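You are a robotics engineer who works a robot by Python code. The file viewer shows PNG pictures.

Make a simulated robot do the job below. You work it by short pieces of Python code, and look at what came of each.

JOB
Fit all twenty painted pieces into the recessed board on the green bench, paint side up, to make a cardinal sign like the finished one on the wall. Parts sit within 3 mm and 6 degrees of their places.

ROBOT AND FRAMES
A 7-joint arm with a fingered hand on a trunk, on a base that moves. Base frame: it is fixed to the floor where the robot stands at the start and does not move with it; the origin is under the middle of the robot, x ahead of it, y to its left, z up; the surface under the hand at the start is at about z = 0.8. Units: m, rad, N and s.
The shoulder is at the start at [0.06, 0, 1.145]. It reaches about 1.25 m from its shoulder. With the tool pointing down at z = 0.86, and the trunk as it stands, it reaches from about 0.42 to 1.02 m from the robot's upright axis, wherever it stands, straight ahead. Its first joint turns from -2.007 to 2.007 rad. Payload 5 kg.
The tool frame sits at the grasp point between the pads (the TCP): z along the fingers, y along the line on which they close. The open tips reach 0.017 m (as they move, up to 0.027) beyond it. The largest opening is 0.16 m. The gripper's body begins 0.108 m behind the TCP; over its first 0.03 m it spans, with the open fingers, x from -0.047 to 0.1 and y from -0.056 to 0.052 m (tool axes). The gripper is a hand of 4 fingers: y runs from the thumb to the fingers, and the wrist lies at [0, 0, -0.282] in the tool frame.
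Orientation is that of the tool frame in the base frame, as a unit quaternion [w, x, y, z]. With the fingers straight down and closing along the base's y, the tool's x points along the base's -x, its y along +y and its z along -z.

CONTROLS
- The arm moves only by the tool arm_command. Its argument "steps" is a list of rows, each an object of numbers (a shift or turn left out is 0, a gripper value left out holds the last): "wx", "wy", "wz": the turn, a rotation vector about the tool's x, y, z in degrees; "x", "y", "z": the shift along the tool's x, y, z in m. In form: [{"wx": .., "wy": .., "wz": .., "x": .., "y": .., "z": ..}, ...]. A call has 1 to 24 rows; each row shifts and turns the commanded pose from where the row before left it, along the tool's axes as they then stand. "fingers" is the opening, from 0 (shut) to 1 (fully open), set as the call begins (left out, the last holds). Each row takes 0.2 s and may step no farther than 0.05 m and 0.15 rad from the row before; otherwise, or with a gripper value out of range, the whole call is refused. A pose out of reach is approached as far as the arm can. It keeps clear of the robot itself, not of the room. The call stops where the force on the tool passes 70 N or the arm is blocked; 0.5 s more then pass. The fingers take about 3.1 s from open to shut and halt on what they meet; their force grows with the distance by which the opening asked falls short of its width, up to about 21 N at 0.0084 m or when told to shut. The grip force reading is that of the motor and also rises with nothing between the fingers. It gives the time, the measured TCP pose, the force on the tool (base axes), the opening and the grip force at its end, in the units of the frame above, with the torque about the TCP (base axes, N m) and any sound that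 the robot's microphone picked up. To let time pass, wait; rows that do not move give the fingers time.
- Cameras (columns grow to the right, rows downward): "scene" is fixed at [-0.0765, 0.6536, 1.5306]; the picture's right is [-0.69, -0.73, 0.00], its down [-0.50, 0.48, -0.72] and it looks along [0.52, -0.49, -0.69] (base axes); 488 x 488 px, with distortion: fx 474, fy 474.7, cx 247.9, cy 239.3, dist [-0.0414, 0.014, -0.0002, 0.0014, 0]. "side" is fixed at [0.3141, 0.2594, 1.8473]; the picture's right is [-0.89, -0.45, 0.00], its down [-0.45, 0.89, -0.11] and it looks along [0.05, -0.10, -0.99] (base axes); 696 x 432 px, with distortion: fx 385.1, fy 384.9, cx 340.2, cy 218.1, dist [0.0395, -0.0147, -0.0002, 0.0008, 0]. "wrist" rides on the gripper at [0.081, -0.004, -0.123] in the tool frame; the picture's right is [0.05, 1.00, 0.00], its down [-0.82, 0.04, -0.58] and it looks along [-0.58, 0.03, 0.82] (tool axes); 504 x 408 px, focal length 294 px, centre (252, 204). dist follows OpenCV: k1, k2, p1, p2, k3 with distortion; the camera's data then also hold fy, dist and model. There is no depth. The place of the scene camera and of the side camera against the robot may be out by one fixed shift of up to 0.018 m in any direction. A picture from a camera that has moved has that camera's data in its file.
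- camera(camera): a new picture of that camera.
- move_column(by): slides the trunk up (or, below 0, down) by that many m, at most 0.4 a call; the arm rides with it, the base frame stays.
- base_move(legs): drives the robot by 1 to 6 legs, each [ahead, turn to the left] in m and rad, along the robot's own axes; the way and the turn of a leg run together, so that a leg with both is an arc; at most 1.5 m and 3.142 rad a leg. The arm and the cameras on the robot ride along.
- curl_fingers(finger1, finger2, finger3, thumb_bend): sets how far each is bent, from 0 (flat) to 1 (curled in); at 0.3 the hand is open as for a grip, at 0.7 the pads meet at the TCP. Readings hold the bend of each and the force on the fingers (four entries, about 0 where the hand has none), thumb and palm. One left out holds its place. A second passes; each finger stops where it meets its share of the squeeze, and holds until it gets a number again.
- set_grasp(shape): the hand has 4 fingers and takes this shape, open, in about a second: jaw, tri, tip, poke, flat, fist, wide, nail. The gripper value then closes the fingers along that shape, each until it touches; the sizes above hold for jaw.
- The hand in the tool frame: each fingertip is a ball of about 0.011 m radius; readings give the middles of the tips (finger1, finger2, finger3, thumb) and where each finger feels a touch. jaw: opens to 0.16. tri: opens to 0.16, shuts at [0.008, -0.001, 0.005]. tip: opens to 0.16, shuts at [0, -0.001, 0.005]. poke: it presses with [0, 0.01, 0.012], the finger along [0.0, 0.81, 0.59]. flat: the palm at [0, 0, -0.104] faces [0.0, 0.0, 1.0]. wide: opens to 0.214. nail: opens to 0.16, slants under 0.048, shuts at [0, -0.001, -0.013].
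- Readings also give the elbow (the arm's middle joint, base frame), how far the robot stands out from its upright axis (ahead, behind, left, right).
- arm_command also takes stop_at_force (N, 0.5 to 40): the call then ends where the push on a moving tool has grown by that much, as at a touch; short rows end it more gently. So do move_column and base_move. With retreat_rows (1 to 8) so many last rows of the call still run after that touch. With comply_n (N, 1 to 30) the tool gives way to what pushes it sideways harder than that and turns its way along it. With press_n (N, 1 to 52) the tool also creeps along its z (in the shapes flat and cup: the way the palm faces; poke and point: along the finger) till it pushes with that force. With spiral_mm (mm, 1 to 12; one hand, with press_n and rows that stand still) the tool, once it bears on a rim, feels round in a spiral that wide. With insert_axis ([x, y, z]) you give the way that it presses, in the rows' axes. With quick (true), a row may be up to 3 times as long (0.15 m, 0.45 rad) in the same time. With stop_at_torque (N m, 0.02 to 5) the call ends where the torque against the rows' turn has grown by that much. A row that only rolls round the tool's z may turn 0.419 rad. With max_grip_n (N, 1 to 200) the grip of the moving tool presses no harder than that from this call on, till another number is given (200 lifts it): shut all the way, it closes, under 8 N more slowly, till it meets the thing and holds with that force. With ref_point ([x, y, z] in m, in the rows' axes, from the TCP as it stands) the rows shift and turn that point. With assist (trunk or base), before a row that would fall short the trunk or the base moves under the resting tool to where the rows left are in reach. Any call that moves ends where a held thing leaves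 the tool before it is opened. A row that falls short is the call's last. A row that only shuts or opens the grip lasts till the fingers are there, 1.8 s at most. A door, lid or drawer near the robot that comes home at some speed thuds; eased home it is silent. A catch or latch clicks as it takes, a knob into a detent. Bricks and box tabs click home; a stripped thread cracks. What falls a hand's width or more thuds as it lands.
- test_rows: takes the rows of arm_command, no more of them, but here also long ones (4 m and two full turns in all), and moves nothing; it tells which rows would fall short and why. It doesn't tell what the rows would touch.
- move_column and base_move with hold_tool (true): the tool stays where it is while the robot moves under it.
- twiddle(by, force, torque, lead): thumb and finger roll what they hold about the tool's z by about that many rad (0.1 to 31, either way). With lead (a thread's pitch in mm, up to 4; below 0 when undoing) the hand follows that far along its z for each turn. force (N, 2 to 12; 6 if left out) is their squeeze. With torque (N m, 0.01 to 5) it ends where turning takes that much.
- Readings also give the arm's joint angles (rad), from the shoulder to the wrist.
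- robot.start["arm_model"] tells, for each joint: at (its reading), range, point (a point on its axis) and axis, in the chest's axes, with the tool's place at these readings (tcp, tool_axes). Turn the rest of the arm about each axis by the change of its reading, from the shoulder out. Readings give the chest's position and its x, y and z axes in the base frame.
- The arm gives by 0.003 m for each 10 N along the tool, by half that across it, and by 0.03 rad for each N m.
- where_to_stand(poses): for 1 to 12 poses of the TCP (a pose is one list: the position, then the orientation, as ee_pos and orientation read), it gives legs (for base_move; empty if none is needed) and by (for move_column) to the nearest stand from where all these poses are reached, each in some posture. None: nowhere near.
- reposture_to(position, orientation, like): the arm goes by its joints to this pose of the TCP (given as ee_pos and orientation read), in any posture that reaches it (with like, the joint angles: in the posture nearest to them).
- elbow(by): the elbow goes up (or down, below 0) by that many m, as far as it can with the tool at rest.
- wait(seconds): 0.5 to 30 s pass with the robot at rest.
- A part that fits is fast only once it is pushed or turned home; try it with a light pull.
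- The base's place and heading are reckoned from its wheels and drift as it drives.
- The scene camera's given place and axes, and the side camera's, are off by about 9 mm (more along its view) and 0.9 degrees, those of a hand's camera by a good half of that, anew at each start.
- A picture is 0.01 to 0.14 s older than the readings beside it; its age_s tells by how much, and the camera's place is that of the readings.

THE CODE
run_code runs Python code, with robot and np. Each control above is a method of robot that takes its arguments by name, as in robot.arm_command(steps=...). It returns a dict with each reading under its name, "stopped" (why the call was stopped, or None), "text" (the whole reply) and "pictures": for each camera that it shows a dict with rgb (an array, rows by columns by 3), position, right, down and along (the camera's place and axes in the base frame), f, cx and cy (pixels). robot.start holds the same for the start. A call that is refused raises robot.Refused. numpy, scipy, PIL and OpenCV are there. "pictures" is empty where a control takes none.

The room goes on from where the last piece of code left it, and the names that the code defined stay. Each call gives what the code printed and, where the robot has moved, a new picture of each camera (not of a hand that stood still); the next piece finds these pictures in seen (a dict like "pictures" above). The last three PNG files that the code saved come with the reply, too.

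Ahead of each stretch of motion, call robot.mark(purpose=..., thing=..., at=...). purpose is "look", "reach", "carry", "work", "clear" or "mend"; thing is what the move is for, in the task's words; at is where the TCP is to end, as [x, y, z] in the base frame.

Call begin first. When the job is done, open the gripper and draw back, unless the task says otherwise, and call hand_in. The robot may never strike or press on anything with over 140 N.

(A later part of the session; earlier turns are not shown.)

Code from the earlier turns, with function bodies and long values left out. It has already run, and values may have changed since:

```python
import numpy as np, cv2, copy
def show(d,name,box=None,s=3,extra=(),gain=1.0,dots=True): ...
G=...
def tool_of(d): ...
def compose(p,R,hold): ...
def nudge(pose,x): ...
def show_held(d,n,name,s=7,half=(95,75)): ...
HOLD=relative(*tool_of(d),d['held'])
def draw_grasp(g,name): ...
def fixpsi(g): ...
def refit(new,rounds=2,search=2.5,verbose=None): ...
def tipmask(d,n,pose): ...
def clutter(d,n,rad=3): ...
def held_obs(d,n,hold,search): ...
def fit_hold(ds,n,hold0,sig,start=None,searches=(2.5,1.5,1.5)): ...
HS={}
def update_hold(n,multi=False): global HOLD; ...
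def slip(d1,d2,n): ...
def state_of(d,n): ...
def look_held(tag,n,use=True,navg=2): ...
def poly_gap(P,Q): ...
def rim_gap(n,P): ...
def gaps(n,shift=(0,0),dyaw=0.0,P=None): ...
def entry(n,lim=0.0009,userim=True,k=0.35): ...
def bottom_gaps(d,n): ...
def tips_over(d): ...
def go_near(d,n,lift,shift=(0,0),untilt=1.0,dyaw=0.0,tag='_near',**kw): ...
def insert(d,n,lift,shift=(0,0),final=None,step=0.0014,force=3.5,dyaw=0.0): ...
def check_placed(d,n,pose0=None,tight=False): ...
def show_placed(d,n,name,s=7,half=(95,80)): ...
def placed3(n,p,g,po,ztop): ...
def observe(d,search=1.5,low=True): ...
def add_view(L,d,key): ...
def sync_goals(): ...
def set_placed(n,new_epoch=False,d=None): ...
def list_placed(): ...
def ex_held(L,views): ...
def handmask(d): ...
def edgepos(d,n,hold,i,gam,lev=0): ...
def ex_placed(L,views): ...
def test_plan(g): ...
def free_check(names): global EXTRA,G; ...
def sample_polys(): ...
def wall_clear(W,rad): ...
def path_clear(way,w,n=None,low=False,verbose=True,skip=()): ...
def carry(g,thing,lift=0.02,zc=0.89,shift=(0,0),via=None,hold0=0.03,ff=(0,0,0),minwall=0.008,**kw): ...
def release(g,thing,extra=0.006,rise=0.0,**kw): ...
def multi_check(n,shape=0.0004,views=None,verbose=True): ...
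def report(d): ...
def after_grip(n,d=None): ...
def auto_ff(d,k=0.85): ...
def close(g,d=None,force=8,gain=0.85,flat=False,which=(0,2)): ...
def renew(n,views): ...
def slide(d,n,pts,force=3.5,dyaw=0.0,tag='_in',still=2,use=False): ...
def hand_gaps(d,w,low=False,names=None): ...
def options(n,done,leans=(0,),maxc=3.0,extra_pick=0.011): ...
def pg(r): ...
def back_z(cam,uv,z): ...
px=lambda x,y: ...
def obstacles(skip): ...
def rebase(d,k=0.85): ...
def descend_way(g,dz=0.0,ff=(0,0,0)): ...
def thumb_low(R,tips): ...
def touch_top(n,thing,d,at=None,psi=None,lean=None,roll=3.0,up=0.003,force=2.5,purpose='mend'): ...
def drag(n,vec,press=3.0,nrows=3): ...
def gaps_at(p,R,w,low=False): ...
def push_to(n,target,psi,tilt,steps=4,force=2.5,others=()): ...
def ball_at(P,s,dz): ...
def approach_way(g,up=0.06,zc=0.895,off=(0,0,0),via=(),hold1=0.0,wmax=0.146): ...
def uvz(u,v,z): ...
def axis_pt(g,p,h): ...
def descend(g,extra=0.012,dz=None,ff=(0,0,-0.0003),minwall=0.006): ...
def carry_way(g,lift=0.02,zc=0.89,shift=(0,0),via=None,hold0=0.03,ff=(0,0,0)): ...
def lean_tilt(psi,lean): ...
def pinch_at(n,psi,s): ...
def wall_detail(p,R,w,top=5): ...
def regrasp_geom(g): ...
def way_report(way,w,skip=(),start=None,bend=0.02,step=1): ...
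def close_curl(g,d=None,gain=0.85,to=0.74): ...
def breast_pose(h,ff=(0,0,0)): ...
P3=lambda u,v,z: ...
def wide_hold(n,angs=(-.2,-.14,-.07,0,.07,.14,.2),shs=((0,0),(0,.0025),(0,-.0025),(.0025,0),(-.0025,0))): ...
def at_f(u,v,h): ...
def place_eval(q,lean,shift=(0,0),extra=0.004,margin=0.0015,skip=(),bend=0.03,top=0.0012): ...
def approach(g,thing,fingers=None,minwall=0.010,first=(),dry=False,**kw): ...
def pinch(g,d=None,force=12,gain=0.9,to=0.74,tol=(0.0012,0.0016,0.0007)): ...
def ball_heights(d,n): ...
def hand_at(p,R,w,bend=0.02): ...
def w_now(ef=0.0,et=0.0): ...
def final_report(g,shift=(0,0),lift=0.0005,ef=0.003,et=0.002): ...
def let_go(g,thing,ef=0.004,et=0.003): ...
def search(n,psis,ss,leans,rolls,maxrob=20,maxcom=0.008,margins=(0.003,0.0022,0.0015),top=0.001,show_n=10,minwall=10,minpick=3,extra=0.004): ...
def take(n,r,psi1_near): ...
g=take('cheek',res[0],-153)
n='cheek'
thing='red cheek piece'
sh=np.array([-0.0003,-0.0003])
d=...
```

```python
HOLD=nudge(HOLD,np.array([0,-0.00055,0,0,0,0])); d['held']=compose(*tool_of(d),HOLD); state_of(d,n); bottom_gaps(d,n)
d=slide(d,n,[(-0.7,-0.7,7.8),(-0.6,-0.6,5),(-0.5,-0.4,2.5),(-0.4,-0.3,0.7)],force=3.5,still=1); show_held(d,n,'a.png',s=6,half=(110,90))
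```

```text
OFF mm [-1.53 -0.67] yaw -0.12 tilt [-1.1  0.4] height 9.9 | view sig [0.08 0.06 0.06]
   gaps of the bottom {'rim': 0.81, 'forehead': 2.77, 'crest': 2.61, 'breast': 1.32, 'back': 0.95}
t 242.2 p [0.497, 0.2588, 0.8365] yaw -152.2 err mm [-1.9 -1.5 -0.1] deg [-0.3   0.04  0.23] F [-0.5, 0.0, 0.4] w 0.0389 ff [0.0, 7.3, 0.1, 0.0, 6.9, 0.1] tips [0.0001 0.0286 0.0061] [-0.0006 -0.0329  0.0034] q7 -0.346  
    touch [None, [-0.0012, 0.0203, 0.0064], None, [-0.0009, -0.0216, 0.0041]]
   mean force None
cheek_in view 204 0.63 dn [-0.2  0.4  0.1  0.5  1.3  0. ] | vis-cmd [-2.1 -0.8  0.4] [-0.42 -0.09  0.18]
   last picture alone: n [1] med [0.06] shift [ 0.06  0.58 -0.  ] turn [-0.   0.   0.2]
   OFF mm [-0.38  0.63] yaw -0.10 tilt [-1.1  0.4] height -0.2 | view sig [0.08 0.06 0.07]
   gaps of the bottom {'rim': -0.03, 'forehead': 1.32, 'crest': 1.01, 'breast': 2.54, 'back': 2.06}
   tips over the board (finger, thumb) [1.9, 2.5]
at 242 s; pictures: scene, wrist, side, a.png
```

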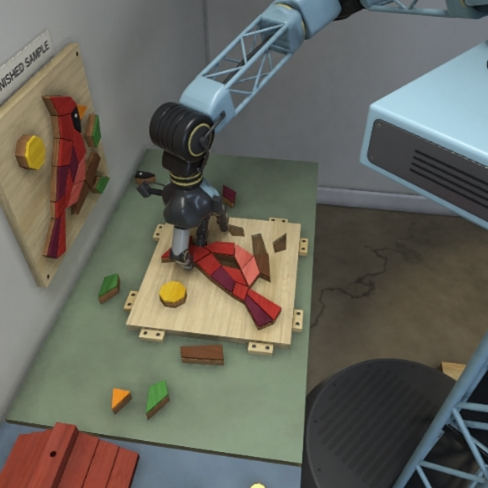

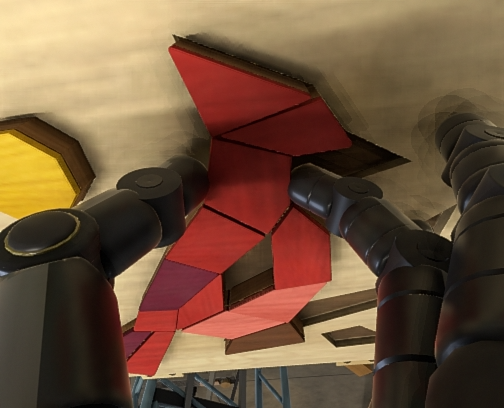

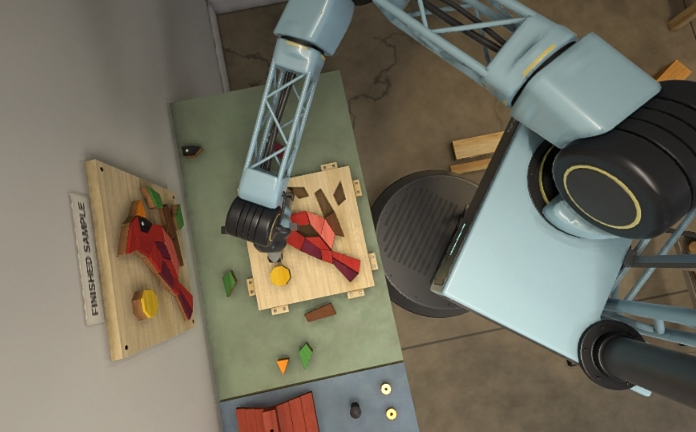

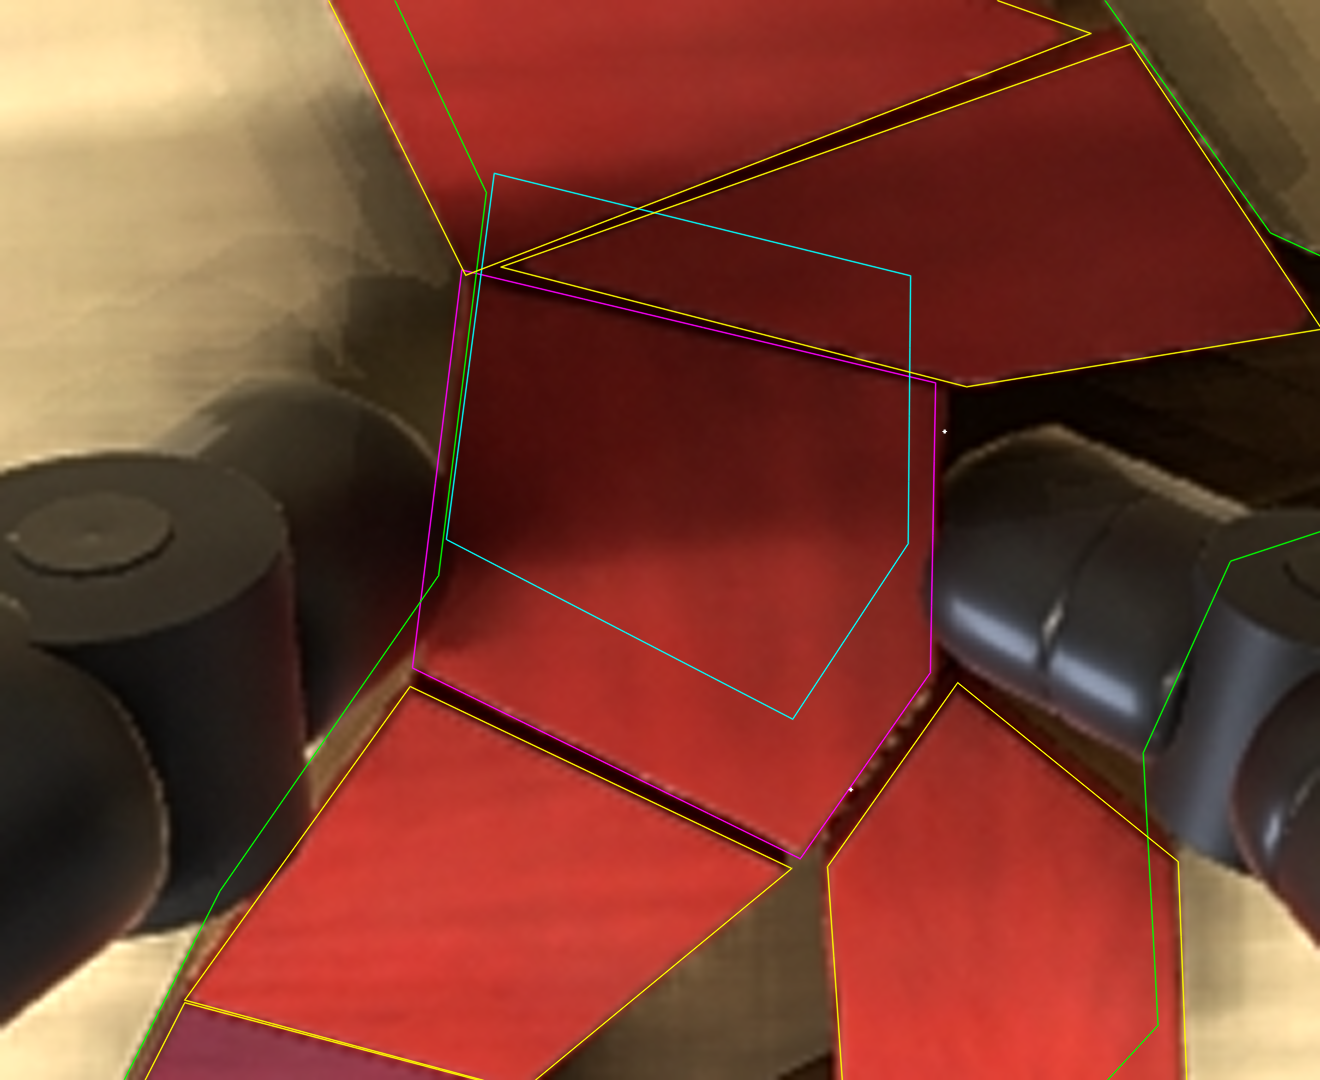

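```python
d=let_go(g,thing,ef=0.003,et=0.003); show_placed(d,n,'a.png',s=6,half=(110,90)); L=refit([d],rounds=1); list_placed()
for m in ('wingD','mask'): print(m); entry(m,lim=0.002,k=0.0)
keep,al=options('wingD',[],leans=(0,),maxc=6.0)
for r in keep: pg(r)
```

```text
bends asked 0.594 0.585
t 243.0 p [0.497, 0.2589, 0.8364] yaw -152.2 err mm [-1.9 -1.4 -0.2] deg [-0.27 -0.07  0.23] F [-0.2, 0.5, -0.4] w 0.1208 ff [0.1, 0.0, 0.1, 0.1, 0.0, 0.0] tips [-0.0002  0.0339  0.0064] [-0.0005 -0.0378  0.0036] q7 -0.346  
   bend [0.27, 0.59, 0.27, 0.57]
cheek_free view 219 0.65 dn [-0.3  0.3  0.2  0.   1.8  0.2] | vis-cmd [-2.  -0.8  0.2] [-0.45 -0.1   0.18]
   free fit: n 20 med 0.44 off [0.44 0.57] yaw 0.03 tilt [ 0.3 -2.6] height 0.3 sig [0.2 0.1 0.2] [0.3 1.1 0.2]
   flat fit: n 20 med 0.46 off [-0.19  0.58] yaw 0.15 sig [0.05 0.05]
   gaps {'rim': 0.08, 'forehead': 1.08, 'crest': 0.93, 'breast': 2.49, 'back': 2.19}
he [ 0.0005  0.0036  0.0036  0.0028  0.0041 -0.0014] [0.0001 0.0001 0.0002 0.0003 0.0004 0.0004]
zt [0.8009] zb [0.8173] dep [0.0059] tp [0.0045] bias [0.1448]
cheek_free [-0.2  0.3  0.1  0.3  1.6 -0. ] 246 0.55
gaps [0.0007] [0.0001] worst shape [(1.0, 'bird'), (1.0, 'tailM'), (1.1, 'cheek'), (1.1, 'wingR')]
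   belly2 [-0.31 -0.71] -0.53 {'rim': 0.3, 'branchL': 0.1, 'tailR': 2.8, 'rump': 2.5, 'belly1': 0.0, 'wingR': 3.6}
   branchL [-0.48  0.33] 0.09 {'rim': 0.4, 'belly2': 0.1, 'belly1': 0.4}
   rump [-0.43 -0.2 ] -0.58 {'rim': 0.6, 'tailM': 0.7, 'tailR': 1.2, 'belly2': 2.5, 'wingM': 1.8, 'wingR': 0.1}
   wingR [0.94 1.41] -0.31 {'rim': 3.2, 'rump': 0.1, 'belly2': 3.6, 'belly1': 3.8, 'wingM': 0.0, 'back': 0.2}
   breast [-0.15 -0.91] -0.1 {'rim': 0.0, 'belly1': 1.9, 'back': 3.4, 'cheek': 2.7}
   forehead [ 0.18 -0.83] -1.55 {'rim': 0.3, 'crest': 0.5, 'cheek': 1.1}
   crest [-0.7  -0.16] 0.04 {'rim': 0.3, 'forehead': 0.5, 'cheek': 0.9}
   belly1 [-1.49 -0.47] 0.0 {'rim': 0.3, 'branchL': 0.4, 'belly2': 0.0, 'wingR': 3.8, 'breast': 1.9}
   tailR [-0.17 -0.41] -0.04 {'rim': 0.4, 'tailM': 2.5, 'rump': 1.2, 'belly2': 2.8}
   wingM [-0.36  0.39] -0.0 {'rim': 0.4, 'rump': 1.8, 'wingR': 0.0, 'back': 0.5}
   cheek [-0.22  0.52] 0.11 {'rim': 0.2, 'forehead': 1.1, 'crest': 0.9, 'breast': 2.7, 'back': 2.3}
   tailM [0.04 0.71] 0.01 {'rim': 0.1, 'tailR': 2.5, 'rump': 0.7}
   sun [-0.09  0.1 ] -0.17 {'rim': 0.6}
   back [-1.23  0.43] -0.13 {'rim': 0.3, 'wingM': 0.5, 'wingR': 0.2, 'breast': 3.4, 'cheek': 2.3}
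wingD
   entry shift [-0.3 -0.3] {'rim': 29.82, 'belly2': 2.29, 'belly1': 1.81, 'wingM': 2.55, 'wingR': 2.01, 'breast': 1.93, 'back': 1.75, 'cheek': 3.01} at goal {'rim': 30.1, 'belly2': 2.7, 'belly1': 2.2, 'wingM': 2.43, 'wingR': 1.89, 'breast': 2.0, 'back': 1.4, 'cheek': 2.59}
mask
   entry shift [-0.6 -0.3] {'rim': 0.71, 'forehead': 0.77, 'breast': 0.76, 'cheek': 1.89} at goal {'rim': 0.81, 'forehead': 0.12, 'breast': 1.28, 'cheek': 1.98}
   6.67 psi -228 -> -196 lean 0 a 8 com 0 w 32.0 vd 5 7 zs 12.3 {'pick_wall': 179, 'pick': 48, 'pick_hi': 36, 'pick_lo': 26, 'place_wall': 222, 'place_hi': 34, 'place_lo': 9}
   7.82 psi -180 -> -148 lean 0 a 4 com 0 w 29.9 vd 10 6 zs 13.8 {'pick_wall': 171, 'pick': 29, 'pick_hi': 125, 'pick_lo': 110, 'place_wall': 186, 'place_hi': 36, 'place_lo': 38}
   7.92 psi -48 -> -16 lean 0 a 8 com 0 w 32.0 vd 7 5 zs 13.4 {'pick_wall': 128, 'pick': 48, 'pick_hi': 33, 'pick_lo': 15, 'place_wall': 168, 'place_hi': 16, 'place_lo': 1}
   7.99 psi 0 -> 32 lean 0 a 4 com 0 w 29.9 vd 6 10 zs 13.0 {'pick_wall': 150, 'pick': 23, 'pick_hi': 12, 'pick_lo': -6, 'place_wall': 234, 'place_hi': 24, 'place_lo': 11}
at 243 s; pictures: scene, wrist, side, a.png
```

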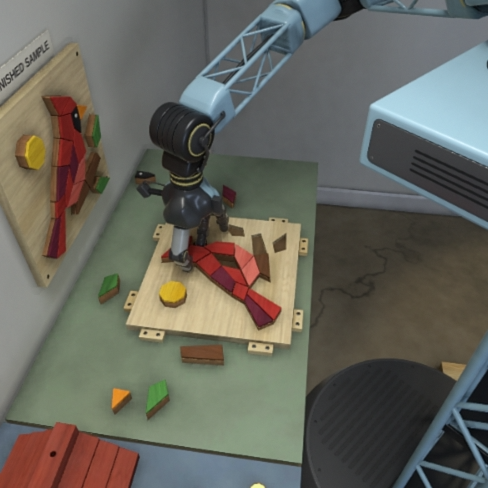

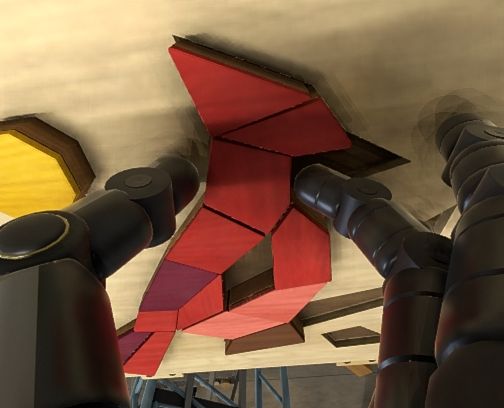

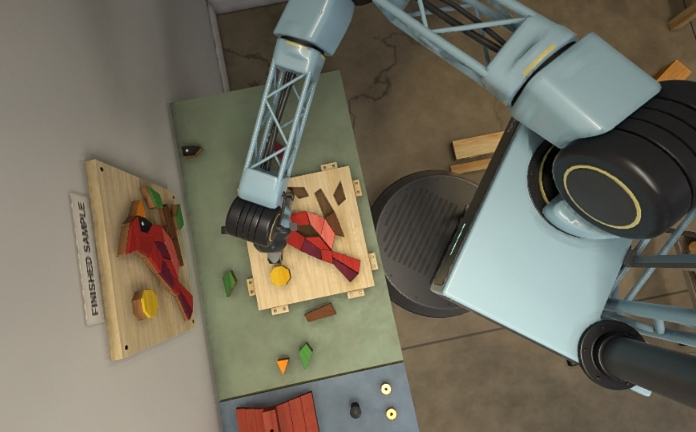

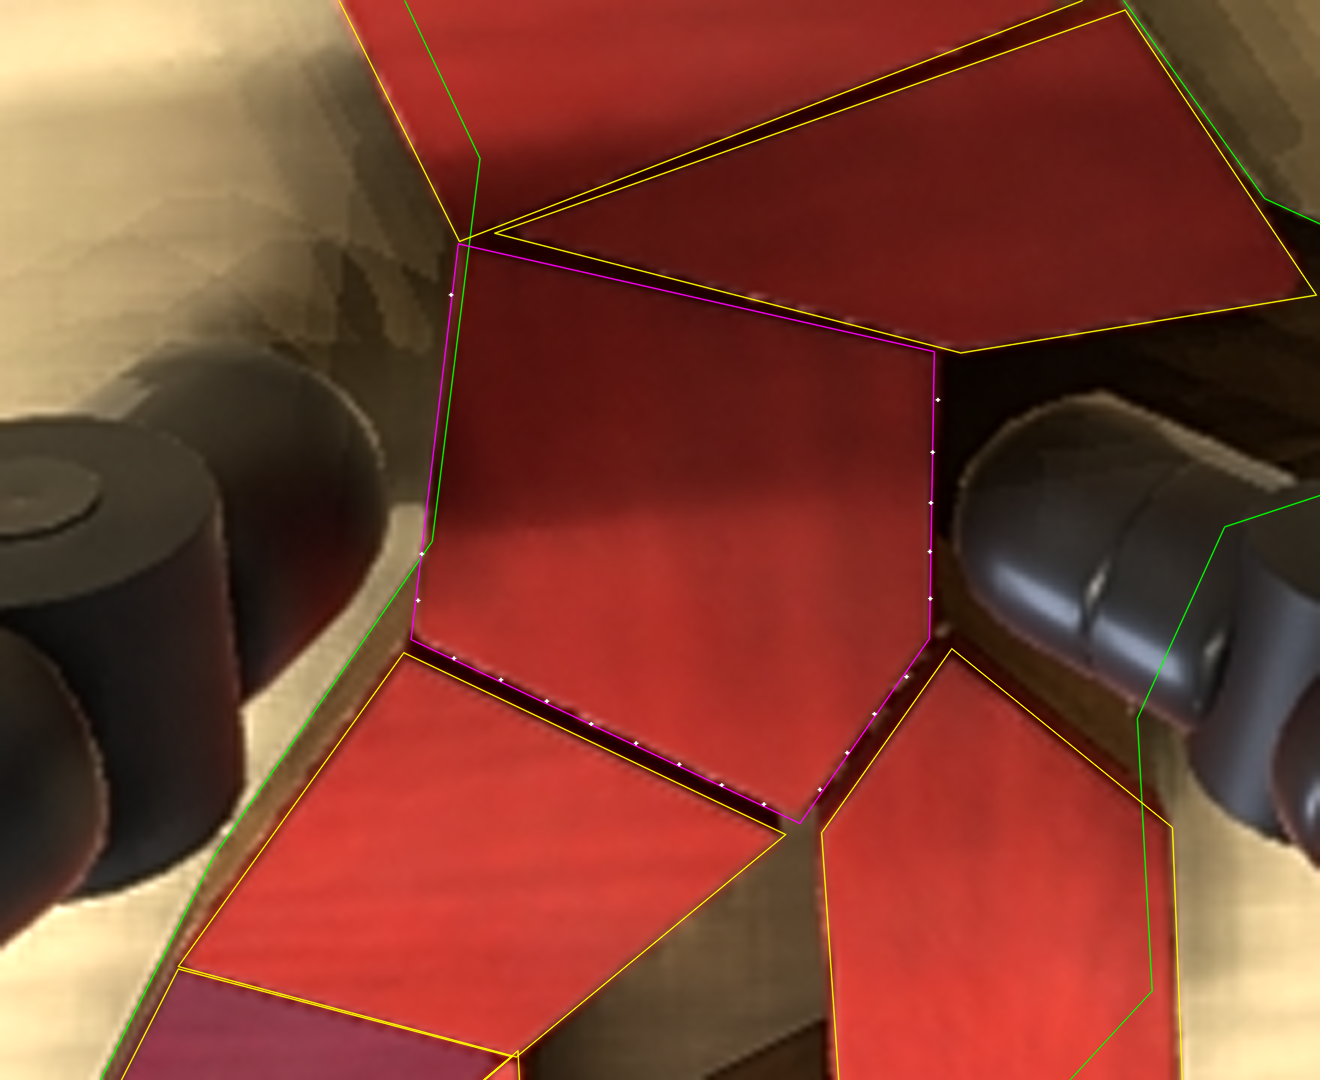

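```python
n='wingD'; thing='dark red wing piece'
res=search(n,range(-186,-173,2),np.arange(-0.004,0.0041,0.001),(0,),(-2,-1,0),margins=(0.0005,),top=-0.0022,maxrob=12,maxcom=0.003,show_n=6)
g=take(n,res[0],-148); test_plan(g); draw_grasp(g,'a.png'); print(G['hwingD_'])
```

```text
5.14 margin 0.5 psi -180 s 1.0 lean 0 roll -2 ang 4 com 0 {'zs': 10.5, 'why': {'t:wingR': 8.0, 'f:breast': 10.5, 'f:belly1': 1.5, 't:wingM': 10.5, 't:back': 5.5}, 'balls': array([23.2, 23.7]), 'wall': 167.2, 'pick': 28.7}
5.16 margin 0.5 psi -180 s 0.0 lean 0 roll -2 ang 4 com 1 {'zs': 10.5, 'why': {'t:wingR': 8.5, 'f:breast': 10.5, 'f:belly1': 3.5, 't:wingM': 10.5, 't:back': 4.0}, 'balls': array([23.2, 23.7]), 'wall': 167.9, 'pick': 28.6}
5.22 margin 0.5 psi -180 s 2.0 lean 0 roll -2 ang 4 com 1 {'zs': 10.5, 'why': {'t:wingR': 8.0, 'f:breast': 10.5, 't:wingM': 10.5, 't:back': 7.0}, 'balls': array([23.2, 23.7]), 'wall': 166.4, 'pick': 28.8}
5.23 margin 0.5 psi -180 s -1.0 lean 0 roll -2 ang 4 com 2 {'zs': 10.5, 'why': {'t:wingR': 8.5, 'f:breast': 10.5, 'f:belly1': 5.0, 't:wingM': 10.5, 't:back': 2.0}, 'balls': array([23.2, 23.7]), 'wall': 168.7, 'pick': 28.6}
5.30 margin 0.5 psi -180 s 3.0 lean 0 roll -2 ang 4 com 2 {'zs': 10.5, 'why': {'t:wingR': 7.5, 'f:breast': 10.5, 't:wingM': 10.5, 't:back': 7.5}, 'balls': array([23.2, 23.7]), 'wall': 165.6, 'pick': 28.9}
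5.31 margin 0.5 psi -178 s 1.0 lean 0 roll -2 ang 6 com 0 {'zs': 10.5, 'why': {'t:wingR': 8.5, 'f:breast': 10.5, 't:wingM': 10.5, 't:back': 4.0}, 'balls': array([23.2, 23.7]), 'wall': 165.6, 'pick': 28.6}
{'psi0': -180.0, 'psi1': np.float64(-147.5886022463785), 'lean': (-2, 0), 'dz': np.float64(0.0031415162061197988), 'w': 0.029920951419996452, 'al': 3.74629827909922, 'com': 0.00043439418311927306, 'v1': 0.010173288449039603, 'v2': 0.005641980050972261}
every row is in reach
[0.0215]
at 243 s; pictures: scene, wrist, side, a.png
```

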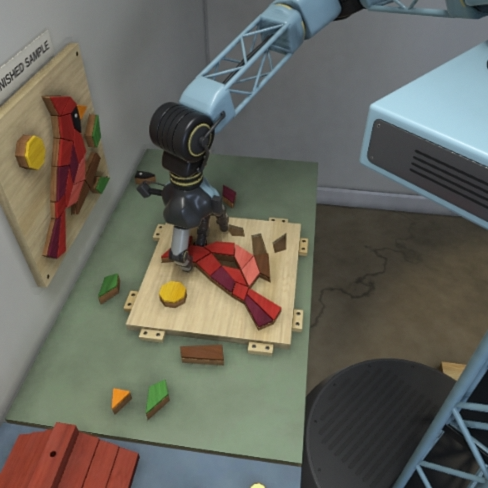

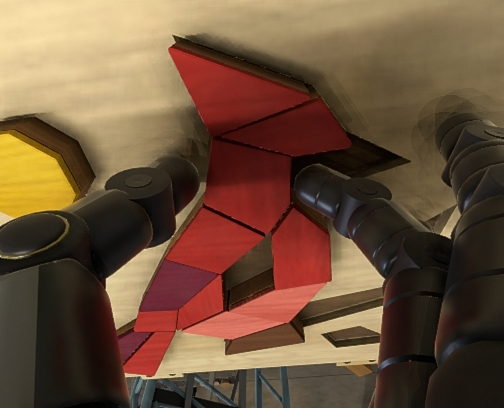

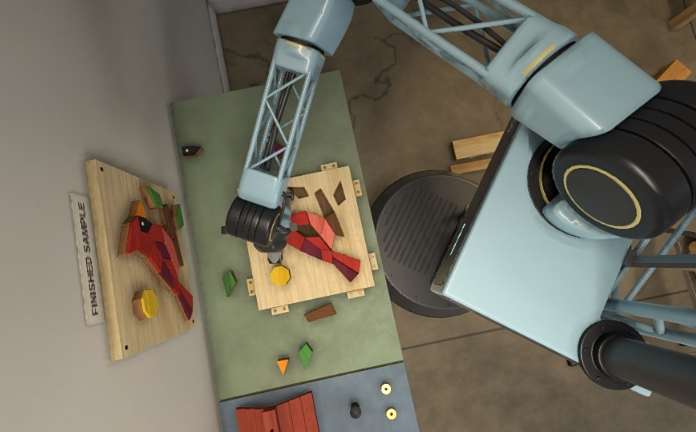

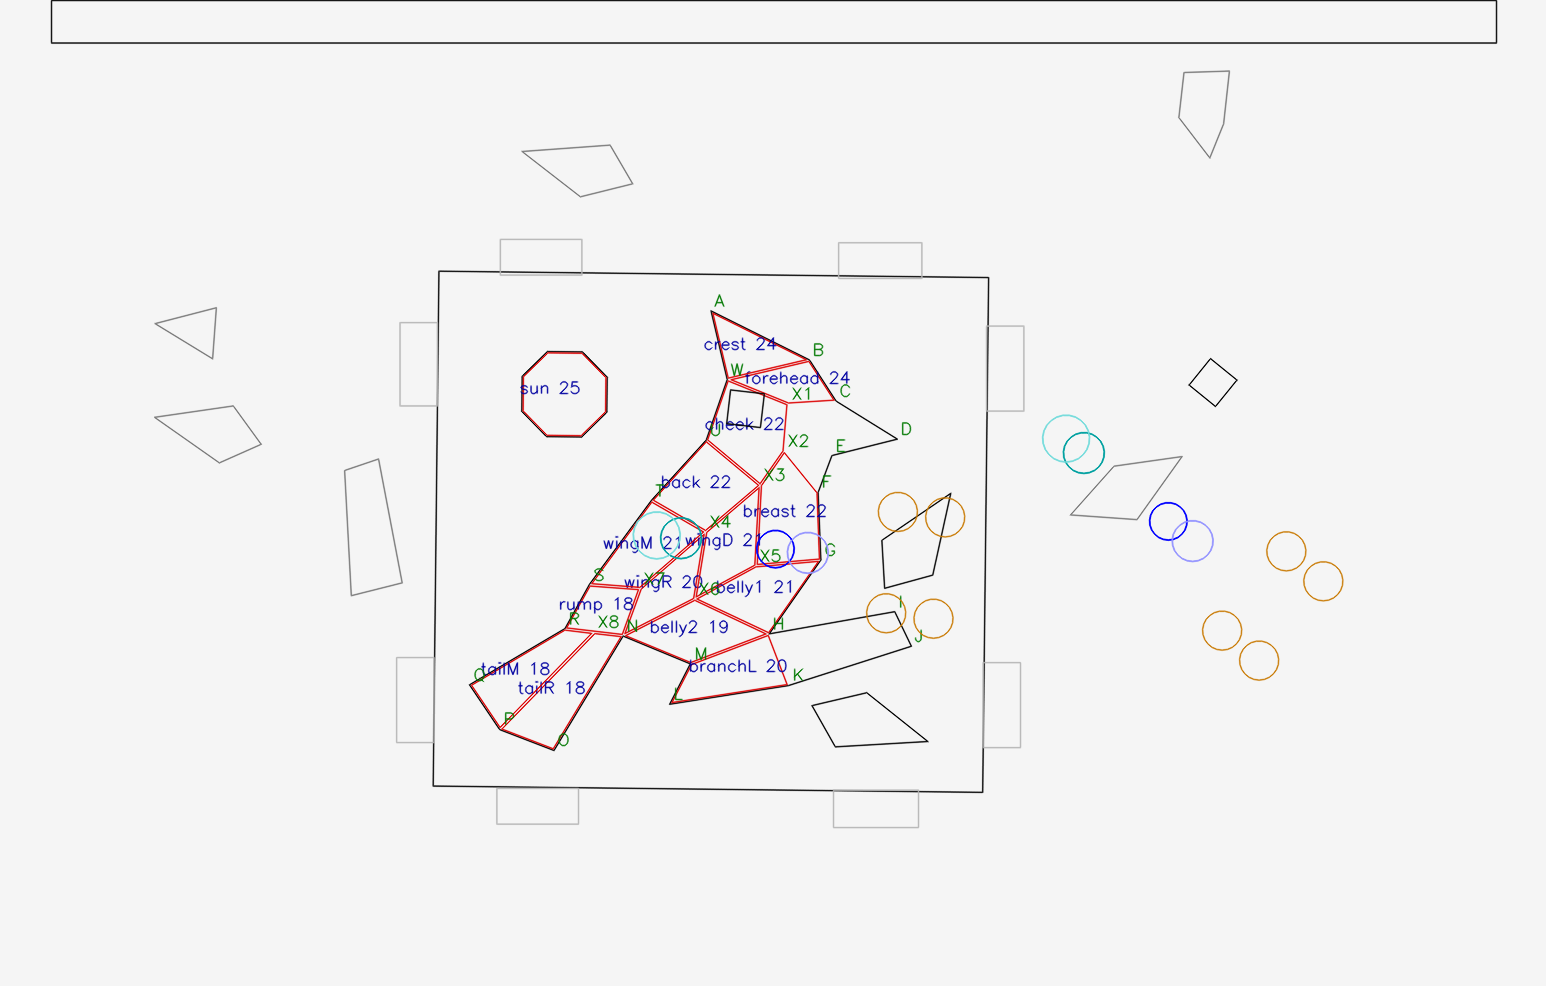

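```python
g['lean']=(-1,0); e=place_eval(g,g['lean'],margin=0.0005,top=-0.0024); g['dz']=e['dz']; print(e); rebase(d)
d=approach(g,thing,first=[[0,0,0.004]],zc=0.885,up=0.05); L=refit([d],rounds=2,search=3); show(d,'a.png'); multi_check('cheek')
```

```text
{'zs': 11.0, 'why': {'t:wingR': 8.0, 'f:breast': 11.0, 'f:belly1': 2.0, 't:wingM': 10.0, 't:back': 5.5}, 'dz': np.float64(0.002870677484676974), 'pick': 29.2, 'wall': 168.7, 'balls': array([22.5, 23.9]), 'psi1': np.float64(-147.5886022463785)}
   path of 10 rows, opening 50: fingers-wall 196 (row 1), body-wall 118 (row 1), things 7.1 (cheek, row 2)
t 245.4 p [0.6086, 0.0639, 0.8784] yaw 179.9 err mm [ 0.4 -1.2 -0.8] deg [ 0.31  0.11 -0.12] F [-1.1, -0.5, 0.5] w 0.1202 ff [0.0, 0.1, 0.0, 0.0, 0.1, 0.1] tips [-0.0002  0.0339  0.0064] [ 0.0002 -0.0368  0.004 ] q7 -0.321  
wingD_pre view 84 0.29 dn [-0.7 -0.1  0.2 -0.4 -1.7 -2.1] | vis-cmd [ 0.5 -1.5 -1.1] [ 0.52  0.22 -0.12]
   elbow [0.529 0.128 1.329] [0.798, 1.649, 1.148, 1.986, 1.318, -1.232, -0.321]
he [ 0.0005  0.0036  0.0036  0.0028  0.0041 -0.0014] [0.0001 0.0001 0.0002 0.0003 0.0004 0.0004]
zt [0.8009] zb [0.8173] dep [0.0059] tp [0.0045] bias [0.1495]
wingD_pre [-0.7 -0.1  0.3 -0.4 -1.6 -2. ] 92 0.25
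gaps [0.0007] [0.0001] worst shape [(1.0, 'bird'), (1.0, 'cheek'), (1.0, 'tailM'), (1.1, 'wingR')]
cheek     views 1 off [0.52 0.64] yaw -0.0 tilt [ 0.5 -2.6] +- [1.1 2. ] height 0.5+-1.1 corners [-0.1 -0.5  0.6  1.8  1.5] med 0.30
at 245 s; pictures: scene, wrist, side, a.png
```

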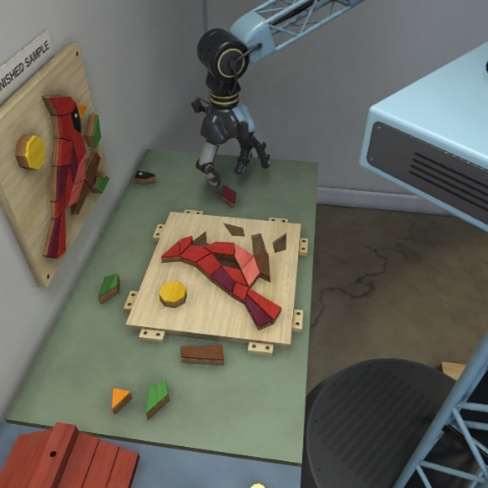

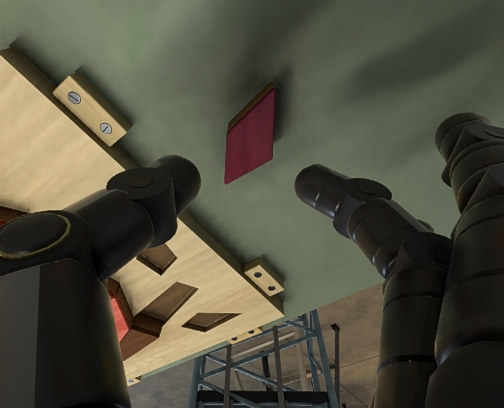

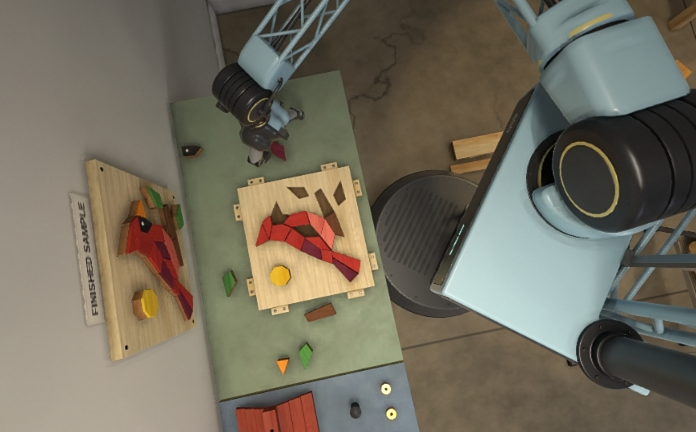

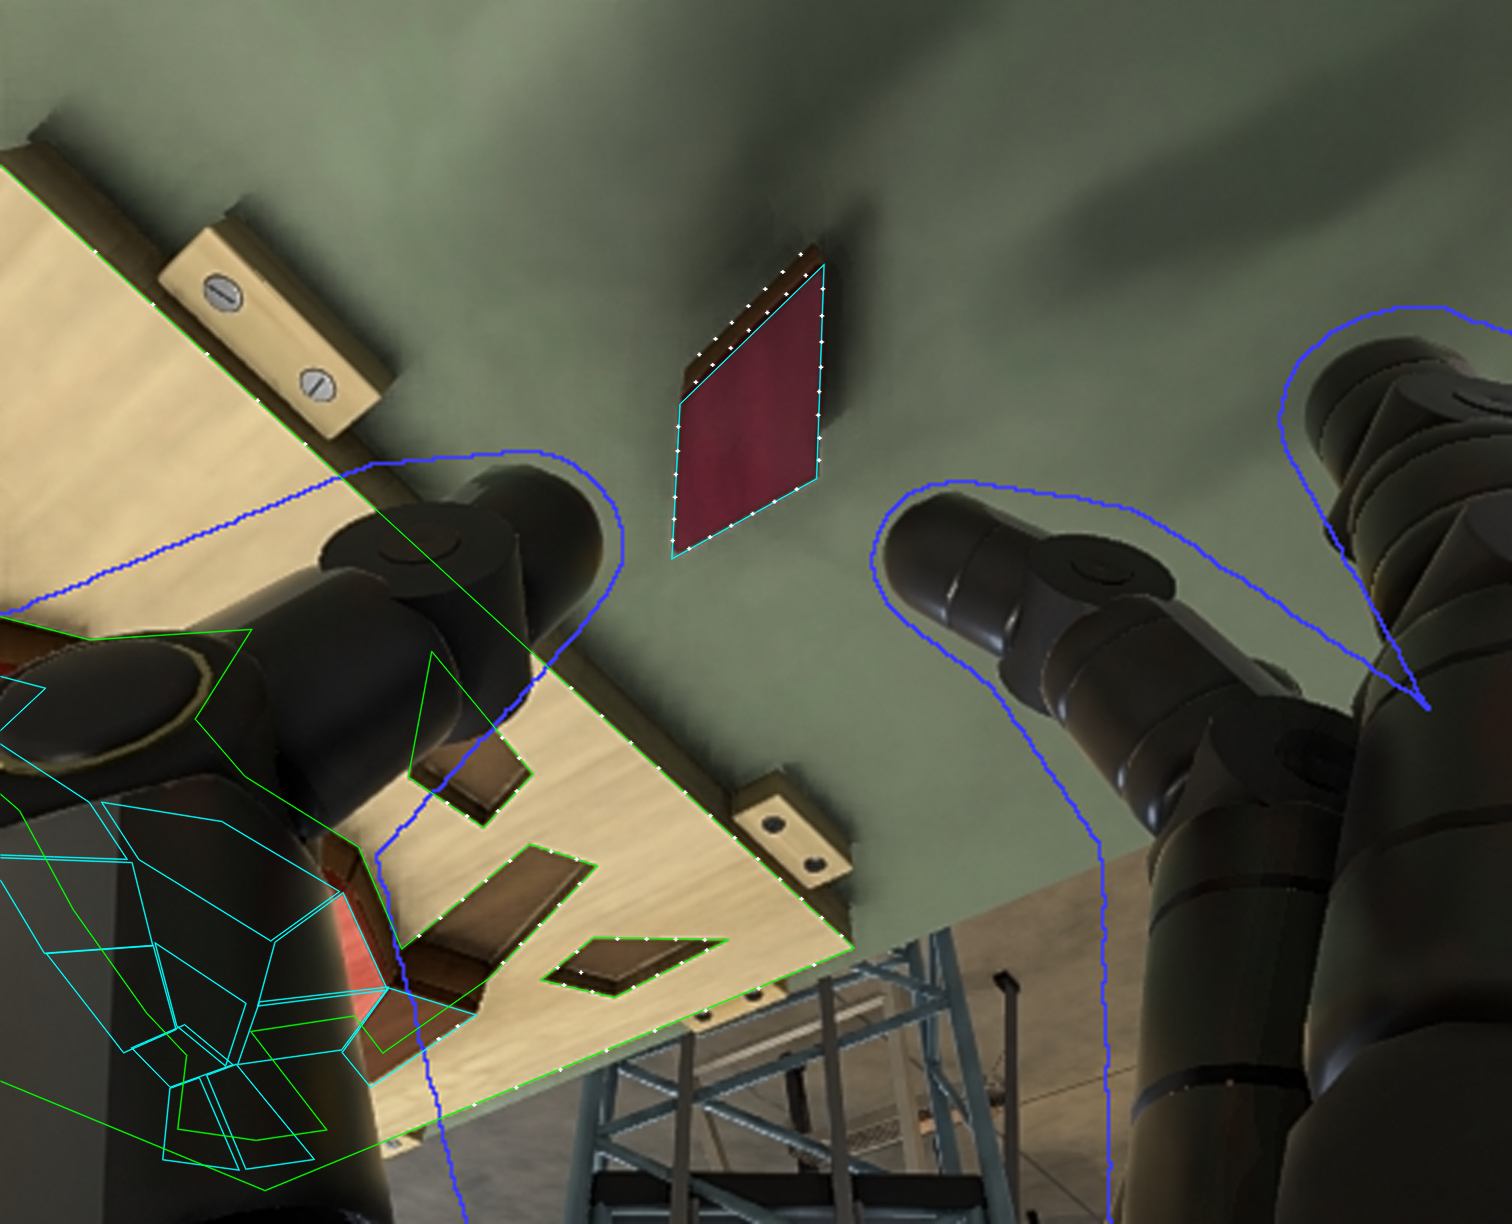

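```python
e=place_eval(g,g['lean'],margin=0.0005,top=-0.0024); g['dz']=e['dz']; print(e,G['hwingD_'])
rebase(d,0.75); d=descend(g,extra=0.011); L=refit([d],rounds=1); show(d,'a.png',(100,60,420,300),4,gain=1.3)
pv,R=tool_of(d); print([round(float(((pv+R@d['tips'][i])[2]-G['zt'][0])*1000),1) for i in (1,3)])
```

```text
{'zs': 11.0, 'why': {'t:wingR': 8.0, 'f:breast': 11.0, 'f:belly1': 2.0, 't:wingM': 10.0, 't:back': 5.5}, 'dz': np.float64(0.002870677484677016), 'pick': 29.2, 'wall': 168.7, 'balls': array([22.5, 23.9]), 'psi1': np.float64(-147.59324980640238)} [0.0215]
pinch: w 30.0 angle 4 com 0.4
   path of 6 rows, opening 41: fingers-wall 202 (row 2), body-wall 169 (row 2), things 4.1 (wingD, row 6)
t 247.2 p [0.6065, 0.0639, 0.8283] yaw 180.0 err mm [-1.7 -0.4 -0.6] deg [-0.03 -0.23  0.  ] F [-0.3, 0.1, -0.5] w 0.0394 ff [0.0, 0.0, 0.0, 0.1, 0.1, 0.0] tips [-0.0002  0.0311  0.0068] [ 0.0001 -0.0324  0.0051] q7 -0.316  
wingD_low view 85 0.28 dn [ 0.5  0.2 -0.9  1.3 -2.7 -0.3] | vis-cmd [-0.3 -0.1 -0.3] [ 0.1  -0.18 -0.08]
   off the wanted grasp (tool axes) mm [-0.4  0.1  0.6]
he [ 0.0005  0.0036  0.0036  0.0028  0.004  -0.0014] [0.0001 0.0001 0.0002 0.0003 0.0004 0.0004]
zt [0.8009] zb [0.8173] dep [0.0059] tp [0.0045] bias [0.1512]
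wingD_low [ 0.5  0.2 -0.9  1.3 -2.5 -0.3] 97 0.26
gaps [0.0007] [0.0001] worst shape [(1.0, 'bird'), (1.0, 'tailM'), (1.1, 'cheek'), (1.2, 'wingR')]
[21.4, 22.1]
at 247 s; pictures: scene, wrist, side, a.png
```

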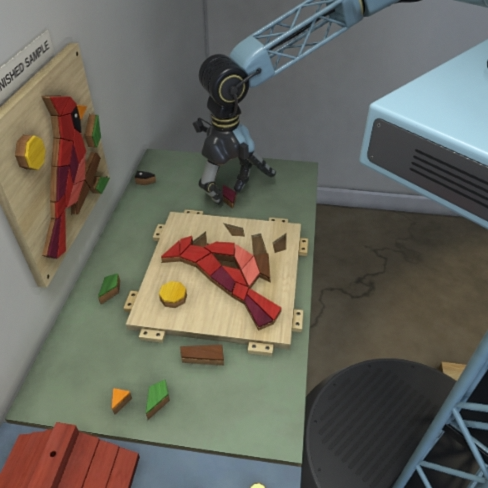

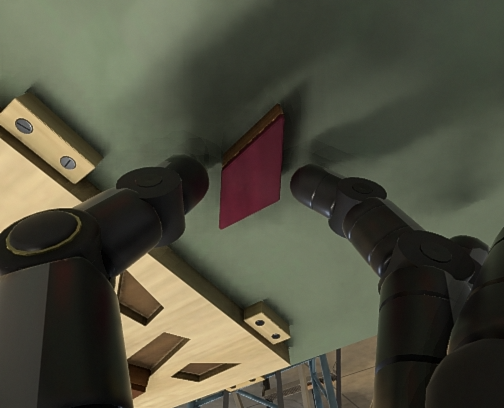

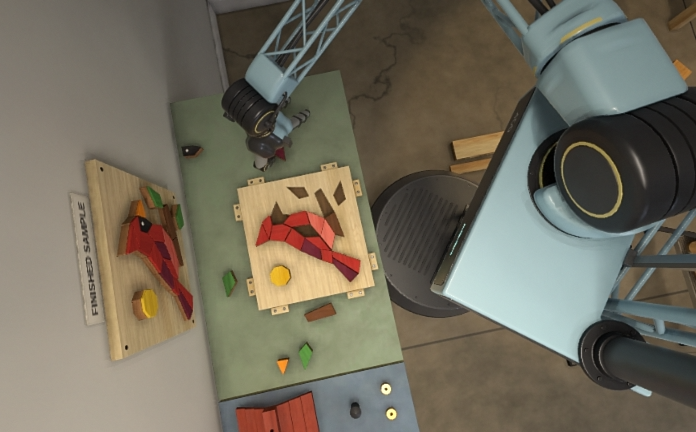

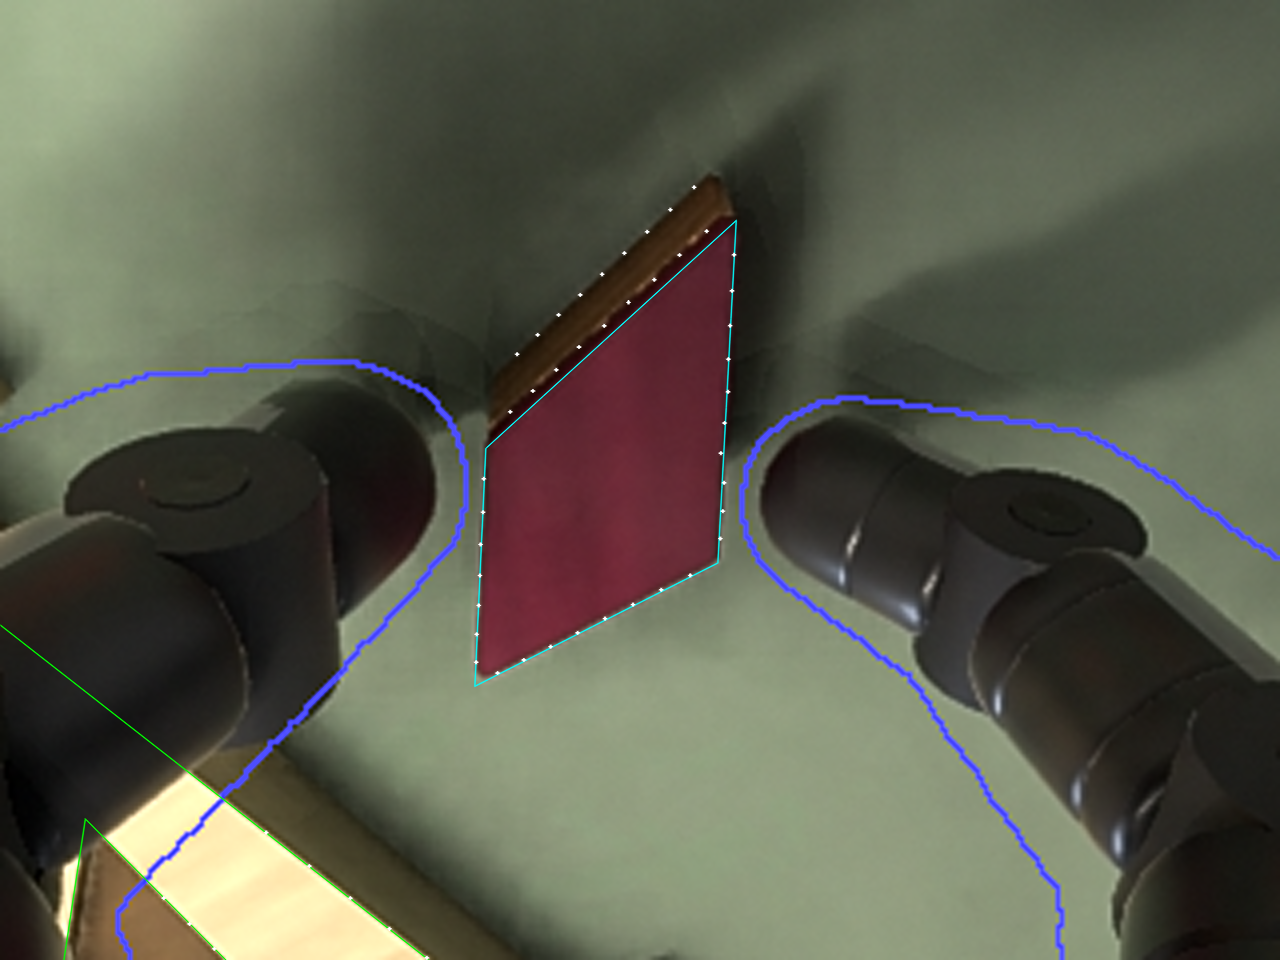

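```python
g['dz']+=0.0002; d=close(g,force=6); show_held(d,n,'a.png',s=6,half=(110,90)); ball_heights(d,n); sh=entry(n,k=0.3)
```

```text
pinch: w 30.0 angle 4 com 0.4
   correction (tool axes) [ 0.3 -0.1 -0.9]
t 248.5 p [0.6061, 0.0633, 0.83] yaw 180.0 err mm [-2.4 -1.1  0.3] deg [-0.03 -0.23  0.  ] F [0.2, -0.4, 0.1] w 0.025 ff [0.1, 6.8, 0.0, 0.0, 6.7, 0.0] tips [0.0005 0.0236 0.0053] [ 0.     -0.0252  0.0044] q7 -0.316  
    touch [None, [0.0005, 0.0165, 0.0073], None, [-0.0006, -0.0151, 0.0058]]
   bend [0.08, 0.63, 0.1, 0.64]
wingD_grip view 49 0.24 dn [-0.3  0.3  0.2  1.2 -2.8  1.4] | vis-cmd [-0.5 -0.3 -0.1] [ 0.09 -0.2  -0.08]
   hold: n [34] med [0.31] shift [-0.   0.3 -0.2] turn [ 0.3 -0.1  0.2] sig [0.1 0.  0.3] [0.4 0.4 0.1]
   balls over the bottom [23.7, 23.6] of 21.5
   entry shift [-0.1 -0.2] {'rim': 29.86, 'belly2': 2.55, 'belly1': 2.0, 'wingM': 2.52, 'wingR': 1.99, 'breast': 1.77, 'back': 1.63, 'cheek': 2.81} at goal {'rim': 30.06, 'belly2': 2.74, 'belly1': 2.22, 'wingM': 2.4, 'wingR': 1.87, 'breast': 1.87, 'back': 1.41, 'cheek': 2.61}
at 249 s; pictures: scene, wrist, side, a.png
```

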